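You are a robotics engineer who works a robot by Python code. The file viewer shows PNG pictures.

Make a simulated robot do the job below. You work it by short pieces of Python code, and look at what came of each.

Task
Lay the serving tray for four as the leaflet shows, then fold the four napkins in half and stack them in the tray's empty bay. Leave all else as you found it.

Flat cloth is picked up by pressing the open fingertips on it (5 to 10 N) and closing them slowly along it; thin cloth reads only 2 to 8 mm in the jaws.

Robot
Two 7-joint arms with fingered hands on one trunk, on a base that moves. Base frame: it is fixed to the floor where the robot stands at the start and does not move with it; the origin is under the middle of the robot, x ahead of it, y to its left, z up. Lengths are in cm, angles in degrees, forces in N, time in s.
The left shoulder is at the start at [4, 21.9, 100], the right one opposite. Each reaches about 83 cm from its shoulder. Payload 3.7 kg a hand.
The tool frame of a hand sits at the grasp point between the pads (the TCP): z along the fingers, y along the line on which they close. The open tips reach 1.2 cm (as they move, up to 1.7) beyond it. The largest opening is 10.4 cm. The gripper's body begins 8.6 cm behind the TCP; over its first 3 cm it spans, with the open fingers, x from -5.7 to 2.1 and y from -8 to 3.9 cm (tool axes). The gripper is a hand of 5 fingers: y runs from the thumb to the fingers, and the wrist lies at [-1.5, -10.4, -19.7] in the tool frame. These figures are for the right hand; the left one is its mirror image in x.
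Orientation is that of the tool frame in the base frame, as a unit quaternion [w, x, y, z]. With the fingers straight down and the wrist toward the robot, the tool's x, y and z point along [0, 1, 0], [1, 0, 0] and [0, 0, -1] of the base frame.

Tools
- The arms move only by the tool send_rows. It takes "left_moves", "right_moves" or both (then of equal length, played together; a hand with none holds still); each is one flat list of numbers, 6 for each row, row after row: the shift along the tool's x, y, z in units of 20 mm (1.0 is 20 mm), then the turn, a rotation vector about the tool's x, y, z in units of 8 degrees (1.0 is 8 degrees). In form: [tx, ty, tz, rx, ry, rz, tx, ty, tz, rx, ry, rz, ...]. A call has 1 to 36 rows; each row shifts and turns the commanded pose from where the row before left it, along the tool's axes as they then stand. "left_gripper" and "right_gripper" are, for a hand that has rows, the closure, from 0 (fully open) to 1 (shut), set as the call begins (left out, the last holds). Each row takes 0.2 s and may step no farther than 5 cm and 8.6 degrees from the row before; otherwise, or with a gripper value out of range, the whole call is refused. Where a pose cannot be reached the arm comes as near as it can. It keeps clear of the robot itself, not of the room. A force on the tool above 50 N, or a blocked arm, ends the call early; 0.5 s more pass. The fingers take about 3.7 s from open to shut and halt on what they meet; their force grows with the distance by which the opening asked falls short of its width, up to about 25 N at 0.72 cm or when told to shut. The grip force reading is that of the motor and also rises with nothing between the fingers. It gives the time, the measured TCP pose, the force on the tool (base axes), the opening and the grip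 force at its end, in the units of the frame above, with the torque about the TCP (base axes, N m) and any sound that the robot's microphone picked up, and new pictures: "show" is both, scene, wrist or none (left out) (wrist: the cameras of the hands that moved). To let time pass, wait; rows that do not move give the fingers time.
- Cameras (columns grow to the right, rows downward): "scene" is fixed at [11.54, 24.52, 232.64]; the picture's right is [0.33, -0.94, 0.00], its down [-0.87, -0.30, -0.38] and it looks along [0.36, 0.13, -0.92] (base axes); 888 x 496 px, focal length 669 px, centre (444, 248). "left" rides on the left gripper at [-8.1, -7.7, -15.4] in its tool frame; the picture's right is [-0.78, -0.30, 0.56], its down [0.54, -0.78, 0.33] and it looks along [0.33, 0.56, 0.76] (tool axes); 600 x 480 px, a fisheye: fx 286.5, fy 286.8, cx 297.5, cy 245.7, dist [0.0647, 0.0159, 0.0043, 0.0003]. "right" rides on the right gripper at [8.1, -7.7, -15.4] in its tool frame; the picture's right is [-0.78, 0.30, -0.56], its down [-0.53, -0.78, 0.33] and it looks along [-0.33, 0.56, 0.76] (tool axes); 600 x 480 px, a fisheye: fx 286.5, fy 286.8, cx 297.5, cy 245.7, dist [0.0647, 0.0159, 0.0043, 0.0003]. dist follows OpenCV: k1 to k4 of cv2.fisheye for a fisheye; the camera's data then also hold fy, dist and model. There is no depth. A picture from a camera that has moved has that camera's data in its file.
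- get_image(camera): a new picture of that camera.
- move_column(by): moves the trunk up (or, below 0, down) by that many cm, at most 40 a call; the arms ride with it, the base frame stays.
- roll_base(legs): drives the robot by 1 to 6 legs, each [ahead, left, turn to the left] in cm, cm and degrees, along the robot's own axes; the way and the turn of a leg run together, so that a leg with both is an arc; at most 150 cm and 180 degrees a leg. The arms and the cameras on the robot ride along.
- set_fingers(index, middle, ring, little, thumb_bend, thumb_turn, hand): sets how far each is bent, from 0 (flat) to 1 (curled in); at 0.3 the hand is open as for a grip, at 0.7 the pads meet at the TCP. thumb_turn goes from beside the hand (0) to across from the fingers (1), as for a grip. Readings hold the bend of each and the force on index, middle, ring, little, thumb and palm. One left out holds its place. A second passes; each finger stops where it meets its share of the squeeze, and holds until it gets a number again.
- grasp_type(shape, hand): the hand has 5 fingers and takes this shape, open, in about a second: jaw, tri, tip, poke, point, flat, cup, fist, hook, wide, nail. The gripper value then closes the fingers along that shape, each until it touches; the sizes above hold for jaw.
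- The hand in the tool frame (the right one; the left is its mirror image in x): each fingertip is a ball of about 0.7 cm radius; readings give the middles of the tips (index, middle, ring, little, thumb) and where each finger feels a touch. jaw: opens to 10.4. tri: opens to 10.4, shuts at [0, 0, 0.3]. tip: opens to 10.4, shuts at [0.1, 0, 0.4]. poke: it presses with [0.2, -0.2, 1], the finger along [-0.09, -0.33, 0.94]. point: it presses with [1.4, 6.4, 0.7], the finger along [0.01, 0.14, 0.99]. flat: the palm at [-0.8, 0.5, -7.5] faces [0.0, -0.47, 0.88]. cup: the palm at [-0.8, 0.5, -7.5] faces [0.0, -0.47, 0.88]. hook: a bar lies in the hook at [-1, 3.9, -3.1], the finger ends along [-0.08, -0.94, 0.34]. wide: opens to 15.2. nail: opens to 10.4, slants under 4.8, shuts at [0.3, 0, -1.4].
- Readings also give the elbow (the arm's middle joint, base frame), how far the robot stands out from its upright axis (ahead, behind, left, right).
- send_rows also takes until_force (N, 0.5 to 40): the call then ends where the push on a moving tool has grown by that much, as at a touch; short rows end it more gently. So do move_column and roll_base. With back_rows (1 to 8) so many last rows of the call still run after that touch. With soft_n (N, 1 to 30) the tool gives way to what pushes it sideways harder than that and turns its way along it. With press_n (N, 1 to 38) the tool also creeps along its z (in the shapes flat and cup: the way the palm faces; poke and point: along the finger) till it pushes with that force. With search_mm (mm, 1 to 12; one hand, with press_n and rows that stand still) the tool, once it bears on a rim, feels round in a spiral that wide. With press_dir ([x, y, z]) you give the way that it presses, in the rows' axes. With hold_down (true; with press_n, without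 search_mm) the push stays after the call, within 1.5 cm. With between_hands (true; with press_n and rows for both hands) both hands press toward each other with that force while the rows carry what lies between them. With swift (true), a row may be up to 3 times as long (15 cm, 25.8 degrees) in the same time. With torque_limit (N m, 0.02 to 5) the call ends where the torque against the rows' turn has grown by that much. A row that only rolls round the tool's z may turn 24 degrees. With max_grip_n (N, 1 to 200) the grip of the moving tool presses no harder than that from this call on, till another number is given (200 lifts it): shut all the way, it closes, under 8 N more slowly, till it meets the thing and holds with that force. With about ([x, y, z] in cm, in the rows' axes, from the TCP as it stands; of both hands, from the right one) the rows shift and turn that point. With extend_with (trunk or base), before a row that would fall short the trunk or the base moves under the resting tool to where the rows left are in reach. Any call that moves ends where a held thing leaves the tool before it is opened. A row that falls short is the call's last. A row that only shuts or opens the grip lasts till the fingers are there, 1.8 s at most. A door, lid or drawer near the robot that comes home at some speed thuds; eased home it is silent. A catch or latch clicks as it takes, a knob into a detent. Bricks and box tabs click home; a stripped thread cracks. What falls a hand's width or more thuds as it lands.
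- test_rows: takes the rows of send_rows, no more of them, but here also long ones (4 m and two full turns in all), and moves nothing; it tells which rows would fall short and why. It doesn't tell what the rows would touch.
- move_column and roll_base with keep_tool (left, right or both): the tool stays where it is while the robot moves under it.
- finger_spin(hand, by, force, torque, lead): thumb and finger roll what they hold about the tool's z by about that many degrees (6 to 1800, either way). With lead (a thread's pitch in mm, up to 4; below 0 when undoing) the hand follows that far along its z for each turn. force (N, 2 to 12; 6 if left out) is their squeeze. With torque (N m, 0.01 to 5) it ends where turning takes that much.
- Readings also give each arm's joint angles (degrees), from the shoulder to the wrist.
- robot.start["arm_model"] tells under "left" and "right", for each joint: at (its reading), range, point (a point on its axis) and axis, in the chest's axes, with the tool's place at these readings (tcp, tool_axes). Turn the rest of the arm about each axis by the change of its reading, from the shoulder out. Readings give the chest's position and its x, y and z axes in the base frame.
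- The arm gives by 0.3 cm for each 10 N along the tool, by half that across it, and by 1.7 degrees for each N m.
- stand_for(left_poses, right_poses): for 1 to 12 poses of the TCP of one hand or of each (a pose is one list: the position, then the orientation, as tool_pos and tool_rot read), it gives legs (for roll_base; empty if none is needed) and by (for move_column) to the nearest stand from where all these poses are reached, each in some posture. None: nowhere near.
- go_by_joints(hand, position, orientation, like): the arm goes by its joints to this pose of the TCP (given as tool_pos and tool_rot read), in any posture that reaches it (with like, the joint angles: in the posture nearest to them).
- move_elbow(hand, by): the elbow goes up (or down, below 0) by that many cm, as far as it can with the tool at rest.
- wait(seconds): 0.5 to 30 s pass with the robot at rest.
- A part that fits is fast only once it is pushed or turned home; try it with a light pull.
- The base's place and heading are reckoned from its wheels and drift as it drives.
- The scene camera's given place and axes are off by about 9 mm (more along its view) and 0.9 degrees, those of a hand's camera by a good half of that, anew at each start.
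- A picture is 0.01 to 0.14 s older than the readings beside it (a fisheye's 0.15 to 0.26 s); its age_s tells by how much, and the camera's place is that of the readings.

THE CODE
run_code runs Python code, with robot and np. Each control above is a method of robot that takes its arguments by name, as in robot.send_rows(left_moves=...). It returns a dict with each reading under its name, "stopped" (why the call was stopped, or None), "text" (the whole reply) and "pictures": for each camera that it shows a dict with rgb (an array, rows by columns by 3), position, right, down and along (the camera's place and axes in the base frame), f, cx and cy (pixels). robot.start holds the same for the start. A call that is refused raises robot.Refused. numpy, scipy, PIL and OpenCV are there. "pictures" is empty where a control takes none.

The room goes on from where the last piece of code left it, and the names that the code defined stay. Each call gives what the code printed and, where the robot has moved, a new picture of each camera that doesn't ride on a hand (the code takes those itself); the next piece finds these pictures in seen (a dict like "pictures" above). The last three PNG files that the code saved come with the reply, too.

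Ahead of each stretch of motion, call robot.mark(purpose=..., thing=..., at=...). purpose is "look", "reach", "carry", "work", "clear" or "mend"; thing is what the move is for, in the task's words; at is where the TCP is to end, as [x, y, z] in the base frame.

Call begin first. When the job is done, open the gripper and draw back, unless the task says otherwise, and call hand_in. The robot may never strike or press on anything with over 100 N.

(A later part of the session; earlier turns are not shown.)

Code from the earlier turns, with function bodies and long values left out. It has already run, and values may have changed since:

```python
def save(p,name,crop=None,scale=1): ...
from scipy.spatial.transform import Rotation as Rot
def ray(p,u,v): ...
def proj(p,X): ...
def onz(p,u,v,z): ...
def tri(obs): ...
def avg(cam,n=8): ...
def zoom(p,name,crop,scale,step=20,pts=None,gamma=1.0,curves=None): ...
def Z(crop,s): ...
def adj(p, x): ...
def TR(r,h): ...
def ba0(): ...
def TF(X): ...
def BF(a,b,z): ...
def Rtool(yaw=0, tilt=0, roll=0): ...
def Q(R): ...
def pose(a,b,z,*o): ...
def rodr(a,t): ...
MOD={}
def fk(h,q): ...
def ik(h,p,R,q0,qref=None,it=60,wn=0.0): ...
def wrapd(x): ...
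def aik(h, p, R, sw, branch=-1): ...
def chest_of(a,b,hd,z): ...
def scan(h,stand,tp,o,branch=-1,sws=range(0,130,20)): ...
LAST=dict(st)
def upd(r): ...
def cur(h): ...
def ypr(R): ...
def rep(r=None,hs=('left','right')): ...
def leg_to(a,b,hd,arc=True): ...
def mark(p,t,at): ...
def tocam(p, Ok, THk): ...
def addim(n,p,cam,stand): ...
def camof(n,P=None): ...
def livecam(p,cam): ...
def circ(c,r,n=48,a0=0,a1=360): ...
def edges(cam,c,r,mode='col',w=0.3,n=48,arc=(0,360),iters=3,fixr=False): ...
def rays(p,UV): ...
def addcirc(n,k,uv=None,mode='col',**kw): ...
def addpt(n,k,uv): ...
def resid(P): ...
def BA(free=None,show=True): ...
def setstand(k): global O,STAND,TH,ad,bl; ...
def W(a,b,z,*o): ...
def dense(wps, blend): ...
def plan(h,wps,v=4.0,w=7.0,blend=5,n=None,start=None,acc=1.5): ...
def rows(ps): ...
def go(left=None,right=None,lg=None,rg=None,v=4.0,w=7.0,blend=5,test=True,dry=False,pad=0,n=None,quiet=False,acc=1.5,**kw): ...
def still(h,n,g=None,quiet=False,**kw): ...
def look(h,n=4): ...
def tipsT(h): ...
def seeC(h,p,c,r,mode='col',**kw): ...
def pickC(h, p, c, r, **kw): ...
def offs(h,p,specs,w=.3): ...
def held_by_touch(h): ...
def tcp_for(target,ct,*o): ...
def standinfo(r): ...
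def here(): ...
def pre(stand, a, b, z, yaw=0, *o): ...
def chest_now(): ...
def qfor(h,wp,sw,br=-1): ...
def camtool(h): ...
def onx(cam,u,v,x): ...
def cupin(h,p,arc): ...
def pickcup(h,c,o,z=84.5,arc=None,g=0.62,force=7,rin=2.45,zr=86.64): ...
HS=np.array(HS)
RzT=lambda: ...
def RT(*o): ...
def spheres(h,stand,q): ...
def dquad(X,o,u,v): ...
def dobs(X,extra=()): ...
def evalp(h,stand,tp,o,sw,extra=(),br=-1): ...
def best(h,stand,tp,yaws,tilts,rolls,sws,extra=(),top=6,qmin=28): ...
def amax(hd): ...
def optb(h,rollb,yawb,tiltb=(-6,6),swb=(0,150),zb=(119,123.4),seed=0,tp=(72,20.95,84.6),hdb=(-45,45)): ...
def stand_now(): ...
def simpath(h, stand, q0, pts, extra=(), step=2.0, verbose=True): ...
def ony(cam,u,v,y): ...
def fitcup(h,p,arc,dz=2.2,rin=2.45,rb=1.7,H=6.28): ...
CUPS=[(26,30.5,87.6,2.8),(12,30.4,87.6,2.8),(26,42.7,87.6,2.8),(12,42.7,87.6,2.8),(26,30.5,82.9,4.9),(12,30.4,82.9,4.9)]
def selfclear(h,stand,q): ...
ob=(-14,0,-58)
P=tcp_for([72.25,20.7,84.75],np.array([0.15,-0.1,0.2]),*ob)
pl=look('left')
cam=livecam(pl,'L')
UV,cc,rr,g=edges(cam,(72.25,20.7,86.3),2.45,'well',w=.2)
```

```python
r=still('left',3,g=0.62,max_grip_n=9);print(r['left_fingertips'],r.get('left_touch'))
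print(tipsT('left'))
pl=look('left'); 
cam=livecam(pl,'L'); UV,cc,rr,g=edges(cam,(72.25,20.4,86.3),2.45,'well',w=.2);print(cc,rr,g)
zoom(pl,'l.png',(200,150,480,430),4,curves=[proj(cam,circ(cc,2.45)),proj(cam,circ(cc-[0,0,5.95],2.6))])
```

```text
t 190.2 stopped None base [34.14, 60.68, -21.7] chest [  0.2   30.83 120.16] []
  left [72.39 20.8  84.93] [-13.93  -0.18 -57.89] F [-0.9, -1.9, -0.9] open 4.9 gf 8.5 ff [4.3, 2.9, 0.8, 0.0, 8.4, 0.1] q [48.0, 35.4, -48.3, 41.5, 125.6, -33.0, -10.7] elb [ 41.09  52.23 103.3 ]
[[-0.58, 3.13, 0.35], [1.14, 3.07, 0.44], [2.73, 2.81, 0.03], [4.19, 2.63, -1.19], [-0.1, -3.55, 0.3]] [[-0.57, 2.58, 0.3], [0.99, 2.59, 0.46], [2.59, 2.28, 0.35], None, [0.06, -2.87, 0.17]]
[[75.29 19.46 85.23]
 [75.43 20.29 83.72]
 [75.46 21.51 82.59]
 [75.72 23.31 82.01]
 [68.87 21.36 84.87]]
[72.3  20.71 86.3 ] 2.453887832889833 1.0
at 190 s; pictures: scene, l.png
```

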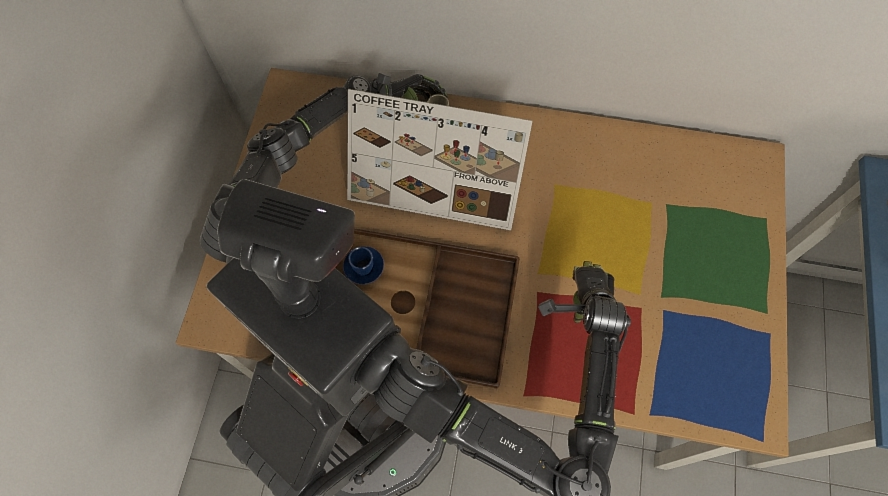

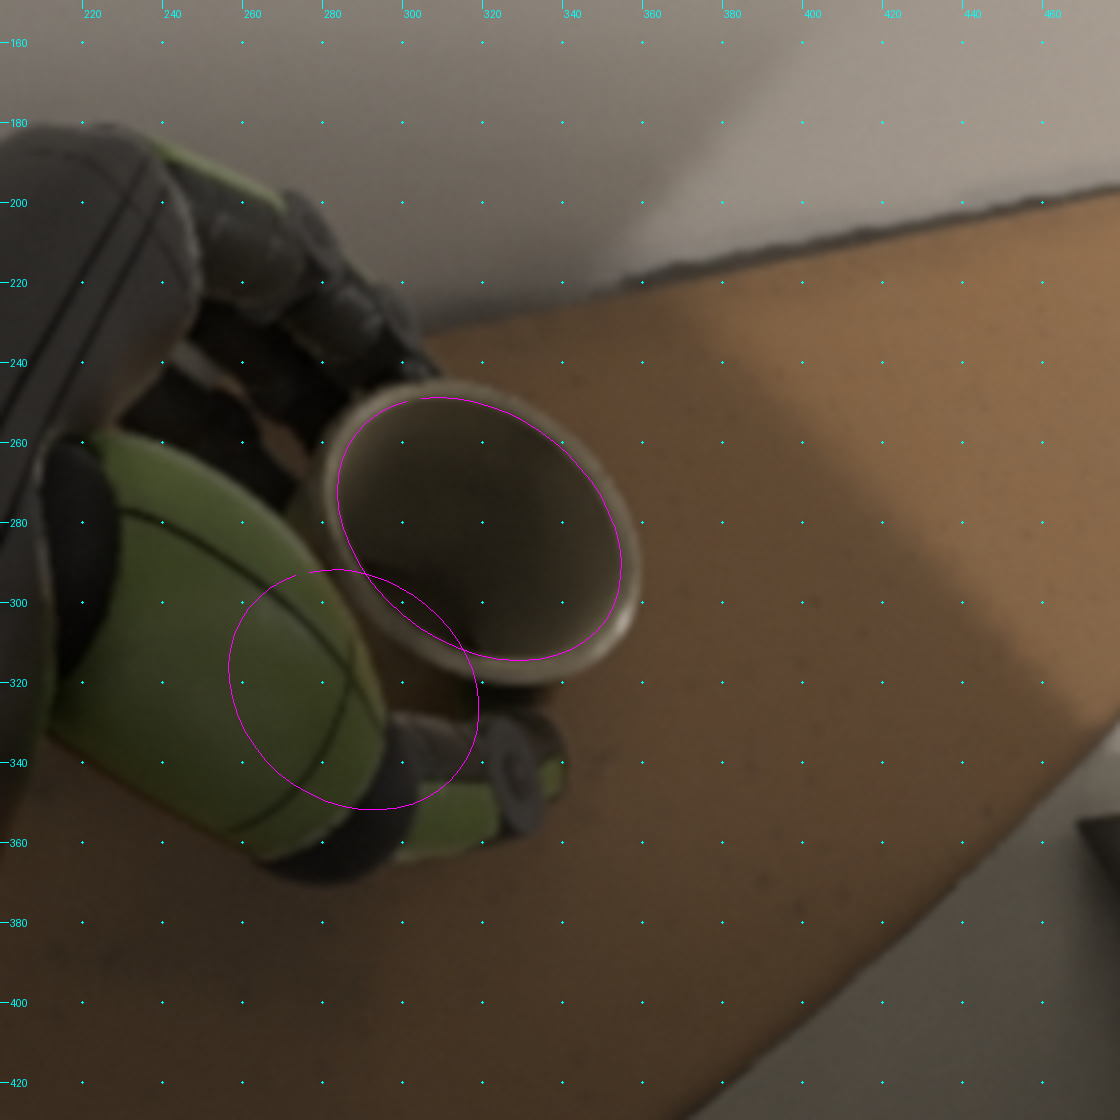

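```python
t,R=cur('left'); BOWL_T=R.T@(BF(*cc)-t); BOWL_AX=R.T@np.array([0,0,1.]); print(BOWL_T,BOWL_AX)
s0=stand_now()
q=simpath('left',s0,LAST['left_joint angles'],[(72.4,21.3,86.8,*ob),(73,34,87.5,*ob),(69,50,90,-5,0,-58),(62,55,93,5,0,-58)],CUPS)
for st in [(-24,3,0,120.2),(-27,3,0,120.2),(-27,-2,0,120.2),(-27,5,-10,120.2),(-27,0,10,120.2)]:
    print(st)
    t,Rr,_,_=fk('left',q); Rz=Rot.from_euler('z',st[2],degrees=True).as_matrix(); print('start',np.array([st[0],st[1],st[3]])+Rz@t)
    q2=simpath('left',st,q,[(22,38,97,65,0,-58),(18.8,19.5,92,110,0,-58),(18.8,19.5,85.5,110,0,-58)],CUPS); print('self',selfclear('left',st,q2))
    q3=simpath('left',st,q2,[(16.5,17,93,108,0,-55),(26,38,100,75,0,-20),(38.4,59.7,90,45,0,0),(38.4,59.7,83.2,45,0,0),(38.4,59.7,94,45,0,0),(18.8,19.5,95,45,0,0),(18.8,19.5,89,45,0,0)],CUPS)
```

```text
58.] clear (np.float64(5.4), (2, 15)) marg 11 err 0.0 [ 10.  71. -24.  62. 153. -40. -22.] elb [ 33.  71. 110.]
left [ 62.  55.  93.   5.   0. -58.] clear (np.float64(5.2), (4, 29)) marg 0 err 0.01 [-58.  71.  36.  89. 160. -24. -22.] elb [ 24.  77. 114.]
(-24, 3, 0, 120.2)
start [17.2  55.02 93.04]
left [ 22.  38.  97.  65.   0. -58.] clear (np.float64(6.3), (8, 11)) marg 0 err 10.03 [-59. 102.  20. 133. 164.  65.   5.] elb [-13.  56. 123.]
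left [ 18.8  19.5  92.  110.    0.  -58. ] clear (np.float64(8.6), (7, 19)) marg 0 err 67.27 [-66. 147.  68. 144. 164. 115.  -7.] elb [  6.  40. 131.]
left [ 18.8  19.5  85.5 110.    0.  -58. ] clear (np.float64(30.2), (6, 3)) marg 0 err 70.18 [-66. 147.  62. 144. 164. 115.   7.] elb [  6.  41. 131.]
self 7.309800667951276
left [ 16.5  17.   93.  108.    0.  -55. ] clear (np.float64(30.7), (6, 3)) marg 0 err 68.09 [-66. 147.  72. 144. 164. 115. -18.] elb [  6.  40. 131.]
left [ 26.  38. 100.  75.   0. -20.] clear (np.float64(34.3), (6, 3)) marg 0 err 90.66 [-66. 147. 108. 144. 164. 115. -83.] elb [  5.  40. 132.]
left [38.4 59.7 90.  45.   0.   0. ] clear (np.float64(27.3), (4, 29)) marg 0 err 92.53 [-66. 111.  64. 103. 164.  76. -86.] elb [ -8.  54. 125.]
left [38.4 59.7 83.2 45.   0.   0. ] clear (np.float64(23.6), (0, 11)) marg 0 err 63.55 [-66. 118.  53.  95. 164.  66. -79.] elb [ -5.  52. 126.]
left [38.4 59.7 94.  45.   0.   0. ] clear (np.float64(25.4), (0, 11)) marg 0 err 64.74 [-66. 108.  71. 107. 164.  82. -90.] elb [ -9.  54. 124.]
left [18.8 19.5 95.  45.   0.   0. ] clear (np.float64(27.8), (4, 29)) marg 0 err 93.49 [ -66.  147.   99.  144.  164.  115. -119.] elb [  5.  40. 132.]
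left [18.8 19.5 89.  45.   0.   0. ] clear (np.float64(36.8), (6, 31)) marg 0 err 86.74 [ -66.  147.   94.  144.  164.  115. -103.] elb [  5.  40. 132.]
(-27, 3, 0, 120.2)
start [14.2  55.02 93.04]
left [ 22.  38.  97.  65.   0. -58.] clear (np.float64(6.0), (8, 11)) marg 0 err 6.55 [-53. 120.   9. 128. 164.  65.  23.] elb [ -9.  52. 128.]
left [ 18.8  19.5  92.  110.    0.  -58. ] clear (np.float64(10.0), (7, 19)) marg 0 err 67.23 [-66. 147.  68. 144. 164. 115.  -3.] elb [  3.  40. 131.]
left [ 18.8  19.5  85.5 110.    0.  -58. ] clear (np.float64(31.0), (6, 3)) marg 0 err 70.12 [-66. 147.  61. 144. 164. 115.  11.] elb [  3.  41. 131.]
self 7.336196598472775
left [ 16.5  17.   93.  108.    0.  -55. ] clear (np.float64(31.4), (6, 3)) marg 0 err 67.88 [-66. 147.  72. 144. 164. 115. -14.] elb [  3.  40. 131.]
left [ 26.  38. 100.  75.   0. -20.] clear (np.float64(28.4), (4, 29)) marg 0 err 80.23 [-66. 109.  79. 144. 164. 115. -29.] elb [-12.  54. 125.]
left [38.4 59.7 90.  45.   0.   0. ] clear (np.float64(27.9), (4, 29)) marg 0 err 67.84 [-66. 113.  67. 101. 164.  77. -86.] elb [-10.  53. 125.]
left [38.4 59.7 83.2 45.   0.   0. ] clear (np.float64(27.0), (0, 11)) marg 0 err 67.79 [-66. 119.  57.  93. 164.  68. -79.] elb [ -7.  52. 126.]
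left [38.4 59.7 94.  45.   0.   0. ] clear (np.float64(28.7), (4, 29)) marg 0 err 68.46 [-66. 110.  73. 105. 164.  83. -89.] elb [-11.  54. 125.]
left [18.8 19.5 95.  45.   0.   0. ] clear (np.float64(28.4), (4, 29)) marg 0 err 91.15 [ -66.  147.   99.  144.  164.  115. -113.] elb [  2.  40. 132.]
left [18.8 19.5 89.  45.   0.   0. ] clear (np.float64(38.1), (6, 32)) marg 0 err 86.68 [-66. 147.  93. 144. 164. 115. -95.] elb [  2.  40. 132.]
(-27, -2, 0, 120.2)
start [14.2  50.02 93.04]
left [ 22.  38.  97.  65.   0. -58.] clear (np.float64(5.0), (8, 11)) marg 0 err 8.35 [-50.  98.  15. 123. 164.  52.   2.] elb [-18.  51. 122.]
left [ 18.8  19.5  92.  110.    0.  -58. ] clear (np.float64(7.5), (7, 19)) marg 0 err 66.85 [-66. 147.  64. 144. 164. 115.   4.] elb [  3.  35. 131.]
left [ 18.8  19.5  85.5 110.    0.  -58. ] clear (np.float64(31.6), (6, 3)) marg 0 err 68.84 [-66. 147.  57. 144. 164. 115.  18.] elb [  3.  36. 130.]
self 7.480382083911479
left [ 16.5  17.   93.  108.    0.  -55. ] clear (np.float64(32.1), (6, 3)) marg 0 err 67.75 [-66. 147.  69. 144. 164. 115.  -8.] elb [  3.  35. 131.]
left [ 26.  38. 100.  75.   0. -20.] clear (np.float64(31.3), (6, 3)) marg 0 err 72.19 [-66. 103.  71. 144. 164. 109. -32.] elb [-14.  50. 123.]
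left [38.4 59.7 90.  45.   0.   0. ] clear (np.float64(29.5), (6, 3)) marg 0 err 68.97 [-66. 112.  68.  94. 164.  74. -92.] elb [-10.  48. 125.]
left [38.4 59.7 83.2 45.   0.   0. ] clear (np.float64(28.0), (0, 0)) marg 0 err 69.26 [-66. 117.  58.  87. 164.  65. -85.] elb [ -8.  47. 126.]
left [38.4 59.7 94.  45.   0.   0. ] clear (np.float64(29.1), (0, 0)) marg 0 err 69.34 [-66. 109.  74.  98. 164.  80. -95.] elb [-11.  49. 125.]
left [18.8 19.5 95.  45.   0.   0. ] clear (np.float64(30.1), (6, 3)) marg 0 err 95.6 [ -66.  147.  102.  144.  164.  115. -114.] elb [  2.  35. 132.]
left [18.8 19.5 89.  45.   0.   0. ] clear (np.float64(38.1), (6, 32)) marg 0 err 88.61 [-66. 147.  95. 144. 164. 115. -94.] elb [  2.  35. 132.]
(-27, 5, -10, 120.2)
start [22.61 49.08 93.04]
left [ 22.  38.  97.  65.   0. -58.] clear (np.float64(5.8), (7, 18)) marg 0 err 13.52 [-66.  84.  32. 135. 164.  66.  -7.] elb [-15.  57. 118.]
left [ 18.8  19.5  92.  110.    0.  -58. ] clear (np.float64(8.2), (7, 19)) marg 0 err 70.82 [-66. 147.  67. 144. 164. 115.  -5.] elb [  9.  37. 131.]
left [ 18.8  19.5  85.5 110.    0.  -58. ] clear (np.float64(31.4), (6, 3)) marg 0 err 73.86 [-66. 147.  61. 144. 164. 115.   8.] elb [  9.  37. 131.]
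self 7.340928298498504
left [ 16.5  17.   93.  108.    0.  -55. ] clear (np.float64(31.8), (6, 3)) marg 0 err 70.99 [-66. 147.  71. 144. 164. 115. -16.] elb [  9.  37. 131.]
left [ 26.  38. 100.  75.   0. -20.] clear (np.float64(35.1), (6, 3)) marg 0 err 91.48 [-66. 135. 116. 144. 164. 115. -90.] elb [  6.  43. 131.]
left [38.4 59.7 90.  45.   0.   0. ] clear (np.float64(26.5), (6, 3)) marg 0 err 58.38 [-66. 103.  61. 100. 164.  74. -88.] elb [ -5.  54. 123.]
left [38.4 59.7 83.2 45.   0.   0. ] clear (np.float64(20.6), (0, 16)) marg 0 err 58.21 [-66. 110.  49.  92. 164.  63. -79.] elb [ -3.  53. 124.]
left [38.4 59.7 94.  45.   0.   0. ] clear (np.float64(22.4), (0, 11)) marg 0 err 59.04 [-66. 101.  67. 104. 164.  81. -92.] elb [ -7.  55. 123.]
left [18.8 19.5 95.  45.   0.   0. ] clear (np.float64(27.1), (4, 29)) marg 0 err 90.24 [ -66.  147.   98.  144.  164.  115. -115.] elb [  8.  37. 132.]
left [18.8 19.5 89.  45.   0.   0. ] clear (np.float64(36.1), (6, 31)) marg 0 err 88.37 [-66. 147.  93. 144. 164. 115. -99.] elb [  8.  37. 132.]
(-27, 0, 10, 120.2)
start [ 4.54 58.38 93.04]
left [ 22.  38.  97.  65.   0. -58.] clear (np.float64(6.4), (8, 11)) marg 0 err 4.53 [-56. 147.   4. 119. 164.  59.  47.] elb [ -7.  43. 133.]
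left [ 18.8  19.5  92.  110.    0.  -58. ] clear (np.float64(8.5), (7, 19)) marg 0 err 64.87 [-66. 147.  68. 142. 164. 115.  -0.] elb [ -4.  42. 131.]
left [ 18.8  19.5  85.5 110.    0.  -58. ] clear (np.float64(31.2), (6, 3)) marg 0 err 68.25 [-66. 147.  62. 139. 164. 115.  11.] elb [ -4.  42. 131.]
self 9.552207722411904
left [ 16.5  17.   93.  108.    0.  -55. ] clear (np.float64(31.7), (6, 3)) marg 0 err 65.52 [-66. 147.  72. 144. 164. 115. -11.] elb [ -4.  42. 131.]
left [ 26.  38. 100.  75.   0. -20.] clear (np.float64(30.9), (4, 29)) marg 0 err 72.5 [-66. 117.  80. 144. 164. 115. -27.] elb [-17.  52. 127.]
left [38.4 59.7 90.  45.   0.   0. ] clear (np.float64(30.9), (4, 29)) marg 0 err 77.25 [-66. 123.  74. 100. 164.  79. -87.] elb [-14.  50. 127.]
left [38.4 59.7 83.2 45.   0.   0. ] clear (np.float64(32.4), (4, 29)) marg 0 err 77.14 [-66. 128.  64.  93. 164.  71. -82.] elb [-12.  49. 128.]
left [38.4 59.7 94.  45.   0.   0. ] clear (np.float64(31.4), (4, 29)) marg 0 err 77.66 [-66. 120.  79. 104. 164.  84. -89.] elb [-16.  51. 127.]
left [18.8 19.5 95.  45.   0.   0. ] clear (np.float64(31.4), (4, 29)) marg 0 err 91.11 [ -66.  147.  100.  144.  164.  115. -110.] elb [ -5.  42. 132.]
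left [18.8 19.5 89.  45.   0.   0. ] clear (np.float64(40.3), (3, 30)) marg 0 err 85.58 [-66. 147.  93. 144. 164. 115. -91.] elb [ -5.  42. 132.]
at 190 s; pictures: none, as the robot has not moved
```

```python
def simq(h,stand,q0,pts,extra=(),step=2.5,blend=5):
    c=np.array([stand[0],stand[1],stand[3]]);Rc_=Rot.from_euler('z',stand[2],degrees=True).as_matrix()
    t,R,_,_=fk(h,q0);st_=(c+Rc_@t,Rc_@R);q=np.array(q0,float);rg=MOD[h]['rg']
    ps=plan(h,[(np.array(p[:3],float),RT(*p[3:])) for p in pts],v=step,w=5,start=st_,acc=9,blend=blend);mn=99;mg=99;me=0;sc=99;dq=0;Qs=[]
    for pp,RR in ps[1:]:
        q1,e=ik(h,Rc_.T@(pp-c),Rc_.T@RR,q);dq=max(dq,np.abs(q1-q).max());q=q1;X,r_=spheres(h,stand,q);D=dobs(X,extra)-r_;D[3]+=2
        mn=min(mn,D.min());mg=min(mg,np.minimum(q-rg[:,0],rg[:,1]-q).min());me=max(me,e);sc=min(sc,selfclear(h,stand,q));Qs.append(q)
    return dict(q=q.round(),clear=round(mn,1),marg=round(mg),err=round(me,1),self=round(sc,1),dq=round(dq),n=len(ps)),np.array(Qs)
res,Qs=simq('left',s0,LAST['left_joint angles'],[(72.4,21.3,86.8,*ob),(73,34,87.5,*ob),(71,49,92,*ob)],CUPS);print(res)
qo=Qs[-1];t,Rr,P,_=fk('left',qo)
for st in [(-25,3,0,120.2),(-28,0,0,120.2),(-28,-4,0,120.2)]:
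    print(st,np.array([st[0],st[1],st[3]])+t,'elbow',P[3]+[st[0],st[1],st[3]])
    for sw in (0,15,30,45,60,75):
        m,q=aik('left',t,Rr,sw)
        for via in [(22,38,97,60,0,-58),(28,36,98,60,0,-58)]:
            res,Qs=simq('left',st,q,[via,(18.8,19.5,92,110,0,-58),(18.8,19.5,85.5,110,0,-58)],CUPS)
            print(' ',sw,round(fk('left',q)[2][3][2]+st[3]),q.round(),res)
```

```text
{'q': array([ 32.,  64., -33.,  45., 142., -58., -22.]), 'clear': np.float64(4.0), 'marg': 22, 'err': np.float64(0.0), 'self': np.float64(23.2), 'dq': 5, 'n': 13}
(-25, 3, 0, 120.2) [27.   54.37 92.04] elbow [-11.77  52.91 108.78]
  0 101 [ 31.  41.  31.  45.  77. -82. -13.] {'q': array([ -6., -22., -21.,  99., -86., -83., 144.]), 'clear': np.float64(1.9), 'marg': 0, 'err': np.float64(0.0), 'self': np.float64(-5.5), 'dq': 17, 'n': 22}
  0 101 [ 31.  41.  31.  45.  77. -82. -13.] {'q': array([ -6., -22., -21.,  99., -86., -83., 144.]), 'clear': np.float64(1.9), 'marg': 0, 'err': np.float64(0.0), 'self': np.float64(-5.5), 'dq': 16, 'n': 22}
  15 102 [ 28.  46.  19.  45.  91. -76. -12.] {'q': array([ -6., -22., -21.,  99., -86., -83., 144.]), 'clear': np.float64(1.9), 'marg': 0, 'err': np.float64(0.0), 'self': np.float64(-5.5), 'dq': 17, 'n': 22}
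  15 102 [ 28.  46.  19.  45.  91. -76. -12.] {'q': array([ -6., -22., -21.,  99., -86., -83., 144.]), 'clear': np.float64(1.9), 'marg': 0, 'err': np.float64(0.0), 'self': np.float64(-5.5), 'dq': 16, 'n': 22}
  30 104 [ 26.  51.   6.  45. 105. -70. -13.] {'q': array([ -6., -22., -21.,  99., -86., -83., 144.]), 'clear': np.float64(1.9), 'marg': 0, 'err': np.float64(0.0), 'self': np.float64(-5.5), 'dq': 21, 'n': 22}
  30 104 [ 26.  51.   6.  45. 105. -70. -13.] {'q': array([ -3., -16., -26.,  99., -80., -90., 145.]), 'clear': np.float64(1.9), 'marg': 6, 'err': np.float64(0.0), 'self': np.float64(-5.4), 'dq': 21, 'n': 22}
  45 106 [ 26.  57.  -8.  45. 119. -65. -15.] {'q': array([-66., 147.,  61., 144., 164., 115.,   8.]), 'clear': np.float64(5.1), 'marg': 0, 'err': np.float64(70.1), 'self': np.float64(7.1), 'dq': 27, 'n': 22}
  45 106 [ 26.  57.  -8.  45. 119. -65. -15.] {'q': array([  9.,   1., -44.,  99., 119., 112., -27.]), 'clear': np.float64(1.9), 'marg': 0, 'err': np.float64(10.3), 'self': np.float64(0.1), 'dq': 76, 'n': 22}
  60 108 [ 29.  62. -24.  45. 135. -60. -19.] {'q': array([-66., 147.,  61., 144., 164., 115.,   8.]), 'clear': np.float64(5.1), 'marg': 0, 'err': np.float64(70.1), 'self': np.float64(7.1), 'dq': 18, 'n': 22}
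  60 108 [ 29.  62. -24.  45. 135. -60. -19.] {'q': array([  9.,   1., -44.,  99., 119., 112., -27.]), 'clear': np.float64(1.9), 'marg': 0, 'err': np.float64(10.3), 'self': np.float64(0.1), 'dq': 48, 'n': 22}
  75 110 [ 37.  67. -45.  45. 152. -56. -25.] {'q': array([-66., 147.,  61., 144., 164., 115.,   8.]), 'clear': np.float64(5.1), 'marg': 0, 'err': np.float64(70.1), 'self': np.float64(7.1), 'dq': 18, 'n': 22}
  75 110 [ 37.  67. -45.  45. 152. -56. -25.] {'q': array([  9.,   1., -44.,  99., 119., 112., -27.]), 'clear': np.float64(1.9), 'marg': 0, 'err': np.float64(10.3), 'self': np.float64(0.1), 'dq': 48, 'n': 22}
(-28, 0, 0, 120.2) [24.   51.37 92.04] elbow [-14.77  49.91 108.78]
  0 101 [ 31.  41.  31.  45.  77. -82. -13.] {'q': array([ -1., -22., -14.,  97., -83., -78., 141.]), 'clear': np.float64(1.9), 'marg': 0, 'err': np.float64(0.0), 'self': np.float64(-5.5), 'dq': 15, 'n': 22}
  0 101 [ 31.  41.  31.  45.  77. -82. -13.] {'q': array([ -1., -22., -14.,  97., -83., -78., 141.]), 'clear': np.float64(1.9), 'marg': 0, 'err': np.float64(0.0), 'self': np.float64(-5.5), 'dq': 14, 'n': 22}
  15 102 [ 28.  46.  19.  45.  91. -76. -12.] {'q': array([ -1., -22., -14.,  97., -83., -78., 141.]), 'clear': np.float64(1.9), 'marg': 0, 'err': np.float64(0.0), 'self': np.float64(-5.5), 'dq': 15, 'n': 22}
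  15 102 [ 28.  46.  19.  45.  91. -76. -12.] {'q': array([ -1., -22., -14.,  97., -83., -78., 141.]), 'clear': np.float64(1.9), 'marg': 0, 'err': np.float64(0.0), 'self': np.float64(-5.5), 'dq': 14, 'n': 22}
  30 104 [ 26.  51.   6.  45. 105. -70. -13.] {'q': array([  0., -17., -18.,  97., -79., -83., 142.]), 'clear': np.float64(1.9), 'marg': 5, 'err': np.float64(0.0), 'self': np.float64(-5.5), 'dq': 20, 'n': 22}
  30 104 [ 26.  51.   6.  45. 105. -70. -13.] {'q': array([  2., -12., -23.,  97., -74., -90., 144.]), 'clear': np.float64(1.9), 'marg': 10, 'err': np.float64(0.0), 'self': np.float64(-4.9), 'dq': 20, 'n': 22}
  45 106 [ 26.  57.  -8.  45. 119. -65. -15.] {'q': array([ 15.,   7., -44.,  98., 128., 111., -25.]), 'clear': np.float64(1.9), 'marg': 0, 'err': np.float64(7.8), 'self': np.float64(4.1), 'dq': 30, 'n': 22}
  45 106 [ 26.  57.  -8.  45. 119. -65. -15.] {'q': array([   8.,   -1.,  -34.,   97.,  -63., -102.,  149.]), 'clear': np.float64(1.9), 'marg': 10, 'err': np.float64(0.0), 'self': np.float64(-0.3), 'dq': 52, 'n': 22}
  60 108 [ 29.  62. -24.  45. 135. -60. -19.] {'q': array([ 15.,   7., -44.,  98., 128., 111., -25.]), 'clear': np.float64(1.9), 'marg': 0, 'err': np.float64(7.8), 'self': np.float64(4.1), 'dq': 29, 'n': 22}
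  60 108 [ 29.  62. -24.  45. 135. -60. -19.] {'q': array([ 15.,   7., -44.,  98., 128., 111., -25.]), 'clear': np.float64(1.9), 'marg': 0, 'err': np.float64(12.3), 'self': np.float64(4.1), 'dq': 64, 'n': 22}
  75 110 [ 37.  67. -45.  45. 152. -56. -25.] {'q': array([ 15.,   7., -44.,  98., 128., 111., -25.]), 'clear': np.float64(1.9), 'marg': 0, 'err': np.float64(7.8), 'self': np.float64(4.1), 'dq': 29, 'n': 22}
  75 110 [ 37.  67. -45.  45. 152. -56. -25.] {'q': array([ 15.,   7., -44.,  98., 128., 111., -25.]), 'clear': np.float64(1.9), 'marg': 0, 'err': np.float64(12.3), 'self': np.float64(4.1), 'dq': 64, 'n': 22}
(-28, -4, 0, 120.2) [24.   47.37 92.04] elbow [-14.77  45.91 108.78]
  0 101 [ 31.  41.  31.  45.  77. -82. -13.] {'q': array([ -2., -22.,  -7., 101., -81., -72., 137.]), 'clear': np.float64(1.9), 'marg': 0, 'err': np.float64(0.0), 'self': np.float64(-5.5), 'dq': 14, 'n': 22}
  0 101 [ 31.  41.  31.  45.  77. -82. -13.] {'q': array([ -2., -22.,  -7., 101., -81., -72., 137.]), 'clear': np.float64(1.9), 'marg': 0, 'err': np.float64(0.0), 'self': np.float64(-5.5), 'dq': 13, 'n': 22}
  15 102 [ 28.  46.  19.  45.  91. -76. -12.] {'q': array([ -2., -22.,  -7., 101., -81., -72., 137.]), 'clear': np.float64(1.9), 'marg': 0, 'err': np.float64(0.0), 'self': np.float64(-5.5), 'dq': 14, 'n': 22}
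  15 102 [ 28.  46.  19.  45.  91. -76. -12.] {'q': array([ -2., -22.,  -7., 101., -81., -72., 137.]), 'clear': np.float64(1.9), 'marg': 0, 'err': np.float64(0.0), 'self': np.float64(-5.5), 'dq': 13, 'n': 22}
  30 104 [ 26.  51.   6.  45. 105. -70. -13.] {'q': array([ -1., -14., -14., 101., -75., -80., 139.]), 'clear': np.float64(1.9), 'marg': 8, 'err': np.float64(0.0), 'self': np.float64(-5.1), 'dq': 19, 'n': 22}
  30 104 [ 26.  51.   6.  45. 105. -70. -13.] {'q': array([  1.,  -8., -19., 101., -71., -87., 141.]), 'clear': np.float64(1.9), 'marg': 14, 'err': np.float64(0.0), 'self': np.float64(-3.5), 'dq': 18, 'n': 22}
  45 106 [ 26.  57.  -8.  45. 119. -65. -15.] {'q': array([-66., 147.,  54., 144., 164., 115.,  23.]), 'clear': np.float64(3.7), 'marg': 0, 'err': np.float64(68.2), 'self': np.float64(7.4), 'dq': 22, 'n': 22}
  45 106 [ 26.  57.  -8.  45. 119. -65. -15.] {'q': array([   7.,    4.,  -31.,  101.,  -59., -100.,  147.]), 'clear': np.float64(1.9), 'marg': 12, 'err': np.float64(0.0), 'self': np.float64(2.0), 'dq': 39, 'n': 22}
  60 108 [ 29.  62. -24.  45. 135. -60. -19.] {'q': array([-66., 147.,  54., 144., 164., 115.,  23.]), 'clear': np.float64(3.7), 'marg': 0, 'err': np.float64(68.2), 'self': np.float64(7.4), 'dq': 21, 'n': 22}
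  60 108 [ 29.  62. -24.  45. 135. -60. -19.] {'q': array([ 15.,  14., -44., 101., 134., 111., -24.]), 'clear': np.float64(1.9), 'marg': 0, 'err': np.float64(11.8), 'self': np.float64(6.9), 'dq': 62, 'n': 22}
  75 110 [ 37.  67. -45.  45. 152. -56. -25.] {'q': array([-66., 147.,  54., 144., 164., 115.,  23.]), 'clear': np.float64(3.7), 'marg': 0, 'err': np.float64(68.2), 'self': np.float64(7.4), 'dq': 22, 'n': 22}
  75 110 [ 37.  67. -45.  45. 152. -56. -25.] {'q': array([ 15.,  14., -44., 101., 134., 111., -24.]), 'clear': np.float64(1.9), 'marg': 0, 'err': np.float64(11.8), 'self': np.float64(6.9), 'dq': 62, 'n': 22}
at 190 s; pictures: none, as the robot has not moved
```

```python
import time
t0_=time.time()
st=(-23,0,0,120.2)
res,Qs=simq('left',s0,LAST['left_joint angles'],[(72.4,21.3,86.8,*ob),(73,34,87.5,*ob),(73,47,93,*ob)],CUPS);print(res)
qo=Qs[-1];t,Rr,P,_=fk('left',qo);print(np.array([st[0],st[1],st[3]])+t,'elbow',P[3]+[st[0],st[1],st[3]])
out=[]
for ro in (-58,-48,-40):
  for via1 in [(30,47,100,35),(34,44,100,45),(34,44,106,45),(28,40,104,45)]:
    for via2 in [(26,30,100,78),(24,28,104,78)]:
        res,Qs=simq('left',st,qo,[(*via1,0,ro),(*via2,0,(ro-58)/2),(18.8,19.5,92,100,0,-58),(18.8,19.5,85.5,100,0,-58)],CUPS,step=3.5)
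        if res['err']<1: print(ro,via1,via2,res,Qs[:,5].max().round())
print(time.time()-t0_)
```

```text
{'q': array([ 40.,  61., -36.,  40., 138., -59., -20.]), 'clear': np.float64(3.9), 'marg': 26, 'err': np.float64(0.0), 'self': np.float64(23.2), 'dq': 5, 'n': 13}
[31.73 50.65 93.04] elbow [ -7.16  48.94 108.82]
-58 (30, 47, 100, 35) (26, 30, 100, 78) {'q': array([   8.,   17.,  -51.,  112.,  -51., -110.,  154.]), 'clear': np.float64(0.9), 'marg': 0, 'err': np.float64(0.0), 'self': np.float64(2.9), 'dq': 72, 'n': 20} -4.0
-58 (34, 44, 100, 45) (26, 30, 100, 78) {'q': array([   8.,   17.,  -51.,  112.,  -51., -110.,  154.]), 'clear': np.float64(0.9), 'marg': 0, 'err': np.float64(0.1), 'self': np.float64(2.9), 'dq': 55, 'n': 20} -6.0
-58 (34, 44, 100, 45) (24, 28, 104, 78) {'q': array([   7.,   16.,  -50.,  112.,  -52., -110.,  153.]), 'clear': np.float64(0.9), 'marg': 0, 'err': np.float64(0.6), 'self': np.float64(2.6), 'dq': 51, 'n': 20} -7.0
-58 (34, 44, 106, 45) (26, 30, 100, 78) {'q': array([   8.,   17.,  -51.,  112.,  -51., -110.,  154.]), 'clear': np.float64(0.9), 'marg': 0, 'err': np.float64(0.5), 'self': np.float64(2.9), 'dq': 37, 'n': 20} -15.0
-58 (28, 40, 104, 45) (26, 30, 100, 78) {'q': array([   8.,   17.,  -51.,  112.,  -51., -110.,  154.]), 'clear': np.float64(0.9), 'marg': 0, 'err': np.float64(0.4), 'self': np.float64(2.9), 'dq': 95, 'n': 20} -7.0
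-58 (28, 40, 104, 45) (24, 28, 104, 78) {'q': array([   7.,   16.,  -50.,  112.,  -52., -110.,  153.]), 'clear': np.float64(0.9), 'marg': 0, 'err': np.float64(0.9), 'self': np.float64(2.6), 'dq': 94, 'n': 20} -7.0
-48 (30, 47, 100, 35) (26, 30, 100, 78) {'q': array([   7.,   17.,  -51.,  112.,  -51., -110.,  154.]), 'clear': np.float64(0.9), 'marg': 0, 'err': np.float64(0.7), 'self': np.float64(2.8), 'dq': 40, 'n': 20} -16.0
-48 (28, 40, 104, 45) (26, 30, 100, 78) {'q': array([   7.,   17.,  -51.,  112.,  -51., -110.,  154.]), 'clear': np.float64(0.9), 'marg': 0, 'err': np.float64(0.6), 'self': np.float64(2.8), 'dq': 39, 'n': 20} -15.0
2.1502325534820557
at 190 s; pictures: none, as the robot has not moved
```

```python
c=np.array([st[0],st[1],st[3]])
for st in [(-23,0,0,120.2),(-25,-2,0,120.2)]:
  for sw in (25,32,40):
    m,q=aik('left',t,Rr,sw)
    for via in [[(30,40,100,55,0,-58)],[(28,36,98,60,0,-58)],[(34,42,99,50,0,-58),(26,28,97,82,0,-58)]]:
        res,Qs=simq('left',st,q,via+[(18.8,19.5,92,100,0,-58),(18.8,19.5,85.5,100,0,-58)],CUPS)
        print(st,sw,round(fk('left',q)[2][3][2]+st[3],1),res,Qs[:,5].max().round())
st=(-23,0,0,120.2)
m,qt=aik('left',np.array([18.8,19.5,95])-c,RT(100,0,-58),15);print(qt.round())
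for s in np.linspace(0,1,9):
    q=qo*(1-s)+qt*s;tt,R_,P_,_=fk('left',q);print((c+tt).round(),np.degrees(np.arccos((R_@BOWL_AX)[2])).round(),(P_[3]+c).round())
```

```text
(-23, 0, 0, 120.2) 25 104.4 {'q': array([-11.,  -7., -26., 112., -73., -82., 139.]), 'clear': np.float64(0.9), 'marg': 12, 'err': np.float64(0.0), 'self': np.float64(-3.9), 'dq': 18, 'n': 21} -36.0
(-23, 0, 0, 120.2) 25 104.4 {'q': array([-14., -12., -22., 112., -76., -76., 137.]), 'clear': np.float64(0.9), 'marg': 10, 'err': np.float64(0.0), 'self': np.float64(-5.3), 'dq': 19, 'n': 20} -35.0
(-23, 0, 0, 120.2) 25 104.4 {'q': array([ -9.,  -3., -29., 112., -70., -86., 140.]), 'clear': np.float64(0.9), 'marg': 14, 'err': np.float64(0.0), 'self': np.float64(-3.9), 'dq': 17, 'n': 22} -37.0
(-23, 0, 0, 120.2) 32 105.1 {'q': array([ -8.,  -1., -31., 112., -68., -89., 141.]), 'clear': np.float64(0.9), 'marg': 12, 'err': np.float64(0.0), 'self': np.float64(-3.7), 'dq': 25, 'n': 21} -24.0
(-23, 0, 0, 120.2) 32 105.1 {'q': array([-11.,  -6., -27., 112., -72., -83., 139.]), 'clear': np.float64(0.9), 'marg': 12, 'err': np.float64(0.0), 'self': np.float64(-3.9), 'dq': 28, 'n': 20} -23.0
(-23, 0, 0, 120.2) 32 105.1 {'q': array([ -6.,   3., -34., 112., -66., -93., 143.]), 'clear': np.float64(0.9), 'marg': 14, 'err': np.float64(0.0), 'self': np.float64(-2.8), 'dq': 22, 'n': 22} -27.0
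(-23, 0, 0, 120.2) 40 105.9 {'q': array([ -3.,   7., -38., 112., -62., -98., 146.]), 'clear': np.float64(0.9), 'marg': 12, 'err': np.float64(0.0), 'self': np.float64(-1.2), 'dq': 46, 'n': 21} -9.0
(-23, 0, 0, 120.2) 40 105.9 {'q': array([ -7.,   1., -32., 112., -67., -90., 142.]), 'clear': np.float64(0.9), 'marg': 12, 'err': np.float64(0.0), 'self': np.float64(-3.5), 'dq': 50, 'n': 20} -13.0
(-23, 0, 0, 120.2) 40 105.9 {'q': array([  -0.,   10.,  -41.,  112.,  -59., -101.,  147.]), 'clear': np.float64(0.9), 'marg': 10, 'err': np.float64(0.0), 'self': np.float64(-0.1), 'dq': 30, 'n': 22} -16.0
(-25, -2, 0, 120.2) 25 104.4 {'q': array([ -8.,  -4., -23., 111., -68., -81., 138.]), 'clear': np.float64(0.9), 'marg': 15, 'err': np.float64(0.0), 'self': np.float64(-3.6), 'dq': 17, 'n': 21} -37.0
(-25, -2, 0, 120.2) 25 104.4 {'q': array([-10.,  -9., -19., 111., -71., -76., 136.]), 'clear': np.float64(0.9), 'marg': 13, 'err': np.float64(0.0), 'self': np.float64(-4.2), 'dq': 18, 'n': 20} -35.0
(-25, -2, 0, 120.2) 25 104.4 {'q': array([ -6.,  -1., -26., 111., -66., -85., 139.]), 'clear': np.float64(0.9), 'marg': 18, 'err': np.float64(0.0), 'self': np.float64(-2.4), 'dq': 17, 'n': 22} -37.0
(-25, -2, 0, 120.2) 32 105.1 {'q': array([ -5.,   2., -29., 111., -64., -88., 141.]), 'clear': np.float64(0.9), 'marg': 15, 'err': np.float64(0.0), 'self': np.float64(-1.4), 'dq': 22, 'n': 21} -26.0
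(-25, -2, 0, 120.2) 32 105.1 {'q': array([ -7.,  -3., -24., 111., -67., -83., 138.]), 'clear': np.float64(0.9), 'marg': 15, 'err': np.float64(0.0), 'self': np.float64(-3.0), 'dq': 26, 'n': 20} -23.0
(-25, -2, 0, 120.2) 32 105.1 {'q': array([ -3.,   5., -32., 111., -61., -92., 143.]), 'clear': np.float64(0.9), 'marg': 18, 'err': np.float64(0.0), 'self': np.float64(-0.3), 'dq': 21, 'n': 22} -29.0
(-25, -2, 0, 120.2) 40 105.9 {'q': array([  0.,  10., -36., 111., -58., -97., 145.]), 'clear': np.float64(0.9), 'marg': 15, 'err': np.float64(0.0), 'self': np.float64(1.2), 'dq': 34, 'n': 21} -13.0
(-25, -2, 0, 120.2) 40 105.9 {'q': array([ -3.,   4., -31., 111., -62., -91., 142.]), 'clear': np.float64(0.9), 'marg': 15, 'err': np.float64(0.0), 'self': np.float64(-0.7), 'dq': 47, 'n': 20} -10.0
(-25, -2, 0, 120.2) 40 105.9 {'q': array([   2.,   12.,  -39.,  111.,  -55., -100.,  148.]), 'clear': np.float64(0.9), 'marg': 11, 'err': np.float64(0.0), 'self': np.float64(2.3), 'dq': 31, 'n': 22} -20.0
[   3.    3.  -38.  125.  -65. -106.  127.]
[32. 51. 93.] 0.0 [ -7.  49. 109.]
[27. 39. 83.] 22.0 [ -6.  47. 105.]
[22. 32. 75.] 42.0 [ -6.  44. 102.]
[18. 27. 71.] 56.0 [-6. 41. 98.]
[18. 23. 69.] 64.0 [-7. 38. 95.]
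[19. 20. 70.] 62.0 [-9. 34. 93.]
[21. 17. 76.] 49.0 [-11.  30.  91.]
[22. 17. 85.] 27.0 [-13.  26.  89.]
[19. 20. 95.] 0.0 [-16.  22.  89.]
at 190 s; pictures: none, as the robot has not moved
```

```python
def trial(st,pts,h='left',lead=()):
    wp=[W(*p) for p in lead]+[W(*pre(st,*p)) for p in pts]
    rw=rows(plan(h,wp,v=8,w=14,blend=2,acc=9))
    t=robot.test_rows(**{h+'_moves':rw[:216]})['text'];print(st,len(rw)//6,t[:400].replace('\n',' | '))
lead=[(73,34,87.5,*ob),(73,47,93,*ob)]
for st in [(-21,2,0,120.2),(-23,0,0,120.2),(-25,-2,0,120.2)]:
    for yw in (100,110):
        pts=[(36,45,104,35,0,-25),(28,30,102,75,0,-35),(18.8,19.5,94,yw,0,-58),(18.8,19.5,85.5,yw,0,-58)]
        trial(st,pts,lead=lead)
    print(simq('left',st,qo,pts,CUPS)[0])
```

```text
(-21, 2, 0, 120.2) 13 every row is in reach | left fingertips at the last pose, as now bent (base frame): [[78.9, 65.0, 85.9], [78.0, 65.2, 84.4], [76.7, 65.2, 83.2], [75.0, 65.4, 82.6], [77.2, 58.7, 85.5]]
(-21, 2, 0, 120.2) 14 every row is in reach | left fingertips at the last pose, as now bent (base frame): [[78.4, 65.2, 85.8], [77.5, 65.2, 84.4], [76.2, 64.9, 83.2], [74.4, 64.9, 82.6], [77.8, 58.7, 85.5]]
{'q': array([   0.,    1.,  -42.,  107.,  -67., -109.,  150.]), 'clear': np.float64(1.9), 'marg': 0, 'err': np.float64(22.6), 'self': np.float64(-3.0), 'dq': 68, 'n': 28}
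(-23, 0, 0, 120.2) 13 every row is in reach | left fingertips at the last pose, as now bent (base frame): [[81.5, 66.1, 85.8], [80.6, 66.3, 84.4], [79.3, 66.3, 83.2], [77.6, 66.5, 82.6], [79.8, 59.8, 85.5]]
(-23, 0, 0, 120.2) 14 every row is in reach | left fingertips at the last pose, as now bent (base frame): [[81.0, 66.3, 85.8], [80.0, 66.3, 84.4], [78.8, 66.1, 83.2], [77.0, 66.0, 82.6], [80.4, 59.8, 85.5]]
{'q': array([   3.,    4.,  -41.,  106.,  -63., -109.,  150.]), 'clear': np.float64(1.9), 'marg': 0, 'err': np.float64(19.9), 'self': np.float64(-0.7), 'dq': 45, 'n': 28}
(-25, -2, 0, 120.2) 13 every row is in reach | left fingertips at the last pose, as now bent (base frame): [[84.1, 67.3, 85.8], [83.2, 67.4, 84.4], [81.9, 67.4, 83.2], [80.2, 67.6, 82.6], [82.4, 61.0, 85.5]]
(-25, -2, 0, 120.2) 14 every row is in reach | left fingertips at the last pose, as now bent (base frame): [[83.6, 67.4, 85.8], [82.7, 67.4, 84.4], [81.4, 67.2, 83.2], [79.6, 67.1, 82.6], [83.0, 60.9, 85.5]]
{'q': array([   7.,    7.,  -40.,  105.,  -58., -108.,  151.]), 'clear': np.float64(1.9), 'marg': 0, 'err': np.float64(15.3), 'self': np.float64(2.0), 'dq': 56, 'n': 28}
at 190 s; pictures: scene
```

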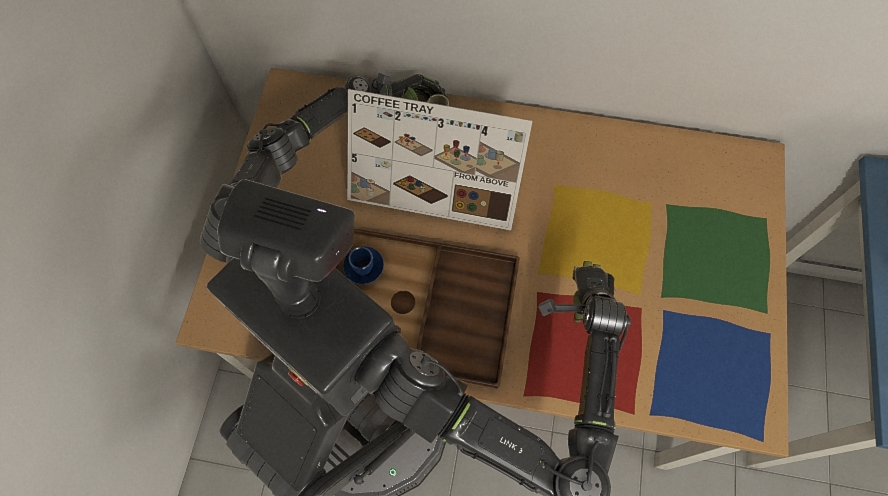

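```python
def arcpts(s_from,s_to,n=20):
    h0=np.radians(s_from[2]);th=np.radians(s_to[2]-s_from[2]);d=np.array(s_to[:2])-s_from[:2];c_,s_=np.cos(h0),np.sin(h0)
    Rz=np.array([[c_,-s_],[s_,c_]]);d=Rz.T@d
    Vf=lambda th:np.array([[np.sin(th),-(1-np.cos(th))],[1-np.cos(th),np.sin(th)]])/th if abs(th)>1e-6 else np.eye(2)
    u=np.linalg.solve(Vf(th),d)
    return [(*(np.array(s_from[:2])+Rz@Vf(th*k)@u*k),np.degrees(h0+th*k),s_from[3]) for k in np.linspace(0,1,n)]
for po in [(73,47,93,*ob),(71,51,93,*ob),(70,53,94,*ob)]:
    res,Qs=simq('left',s0,LAST['left_joint angles'],[(72.4,21.3,86.8,*ob),(73,34,87.5,*ob),po],CUPS);print(res)
    qo=Qs[-1];o=[]
    for s in arcpts(s0,(-21.5,1,0),11):
        X,r_=spheres('left',s,qo);tt=np.array([s[0],s[1],s[3]])+Rot.from_euler('z',s[2],degrees=True).apply(fk('left',qo)[0])
        X=np.vstack([X,tt-[0,0,1.5]]);r_=np.r_[r_,4.0];D=dobs(X,CUPS)-r_
        X2,r2=spheres('right',s,LAST['right_joint angles']);D2=dobs(X2,CUPS)-r2
        o.append((tt[:2].round().tolist(),round(D.min(),1),round(D2.min(),1)))
    print([(a,float(b),float(c)) for a,b,c in o])
```

```text
{'q': array([ 40.,  61., -36.,  40., 138., -59., -20.]), 'clear': np.float64(3.9), 'marg': 26, 'err': np.float64(0.0), 'self': np.float64(23.2), 'dq': 5, 'n': 13}
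[([73.0, 47.0], 4.9, 14.6), ([69.0, 48.0], 7.1, 14.6), ([65.0, 50.0], 7.1, 14.6), ([61.0, 51.0], 7.1, 14.6), ([57.0, 51.0], 7.1, 14.6), ([53.0, 52.0], 7.1, 14.6), ([49.0, 52.0], 7.1, 14.6), ([45.0, 52.0], 7.1, 14.6), ([41.0, 52.0], 7.1, 14.6), ([37.0, 52.0], 7.1, 14.6), ([33.0, 52.0], 5.5, 14.6)]
{'q': array([ 33.,  66., -33.,  43., 143., -61., -22.]), 'clear': np.float64(4.0), 'marg': 21, 'err': np.float64(0.0), 'self': np.float64(23.2), 'dq': 5, 'n': 14}
[([71.0, 51.0], 6.9, 14.6), ([67.0, 52.0], 7.1, 14.6), ([63.0, 53.0], 7.1, 14.6), ([59.0, 54.0], 7.1, 14.6), ([55.0, 55.0], 7.1, 14.6), ([50.0, 55.0], 7.1, 14.6), ([46.0, 56.0], 7.1, 14.6), ([42.0, 55.0], 7.1, 14.6), ([38.0, 55.0], 7.1, 14.6), ([34.0, 55.0], 7.1, 14.6), ([29.0, 54.0], 5.9, 14.6)]
{'q': array([ 29.,  69., -31.,  45., 146., -62., -23.]), 'clear': np.float64(4.0), 'marg': 18, 'err': np.float64(0.0), 'self': np.float64(23.2), 'dq': 5, 'n': 15}
[([70.0, 53.0], 7.9, 14.6), ([66.0, 54.0], 8.1, 14.6), ([62.0, 55.0], 8.1, 14.6), ([57.0, 56.0], 8.1, 14.6), ([53.0, 57.0], 8.1, 14.6), ([49.0, 57.0], 8.1, 14.6), ([45.0, 57.0], 8.1, 14.6), ([40.0, 57.0], 8.1, 14.6), ([36.0, 57.0], 8.1, 14.6), ([32.0, 56.0], 8.1, 14.6), ([28.0, 55.0], 7.1, 14.6)]
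at 190 s; pictures: none, as the robot has not moved
```

```python
mark('carry','sugar bowl',(18.8,19.5,85.5))
r=go(left=[W(72.4,21.0,87.0,*ob),W(73,34,88.5,*ob),W(72,49,93.5,*ob)],v=3,w=6,blend=3,acc=1.0)
pl=look('left'); cam=livecam(pl,'L'); t,R=cur('left')
UV,cc,rr,g=edges(cam,TF(t+R@BOWL_T),2.45,'well',w=.2);print(R.T@(BF(*cc)-t),BOWL_T,rr,g)
zoom(pl,'l.png',(0,0,600,480),2,curves=[proj(cam,circ(cc,2.45)),proj(cam,circ(cc-[0,0,5.95],2.6))])
```

```text
t 193.8 stopped None base [34.15, 60.68, -21.7] chest [  0.21  30.97 120.2 ] []
  left [71.99 48.88 93.36] [-14.04  -0.18 -58.36] F [-0.8, -1.9, -1.8] open 4.87 gf 8.9 ff [4.4, 2.9, 0.9, 0.0, 8.3, 0.0] q [35.9, 63.8, -33.5, 43.3, 139.4, -59.9, -19.4] elb [ 37.43  66.93 109.09]
[-1.21 -0.19 -0.64] [-1.22 -0.07 -0.64] 2.469528301993438 1.0
at 194 s; pictures: scene, l.png
```

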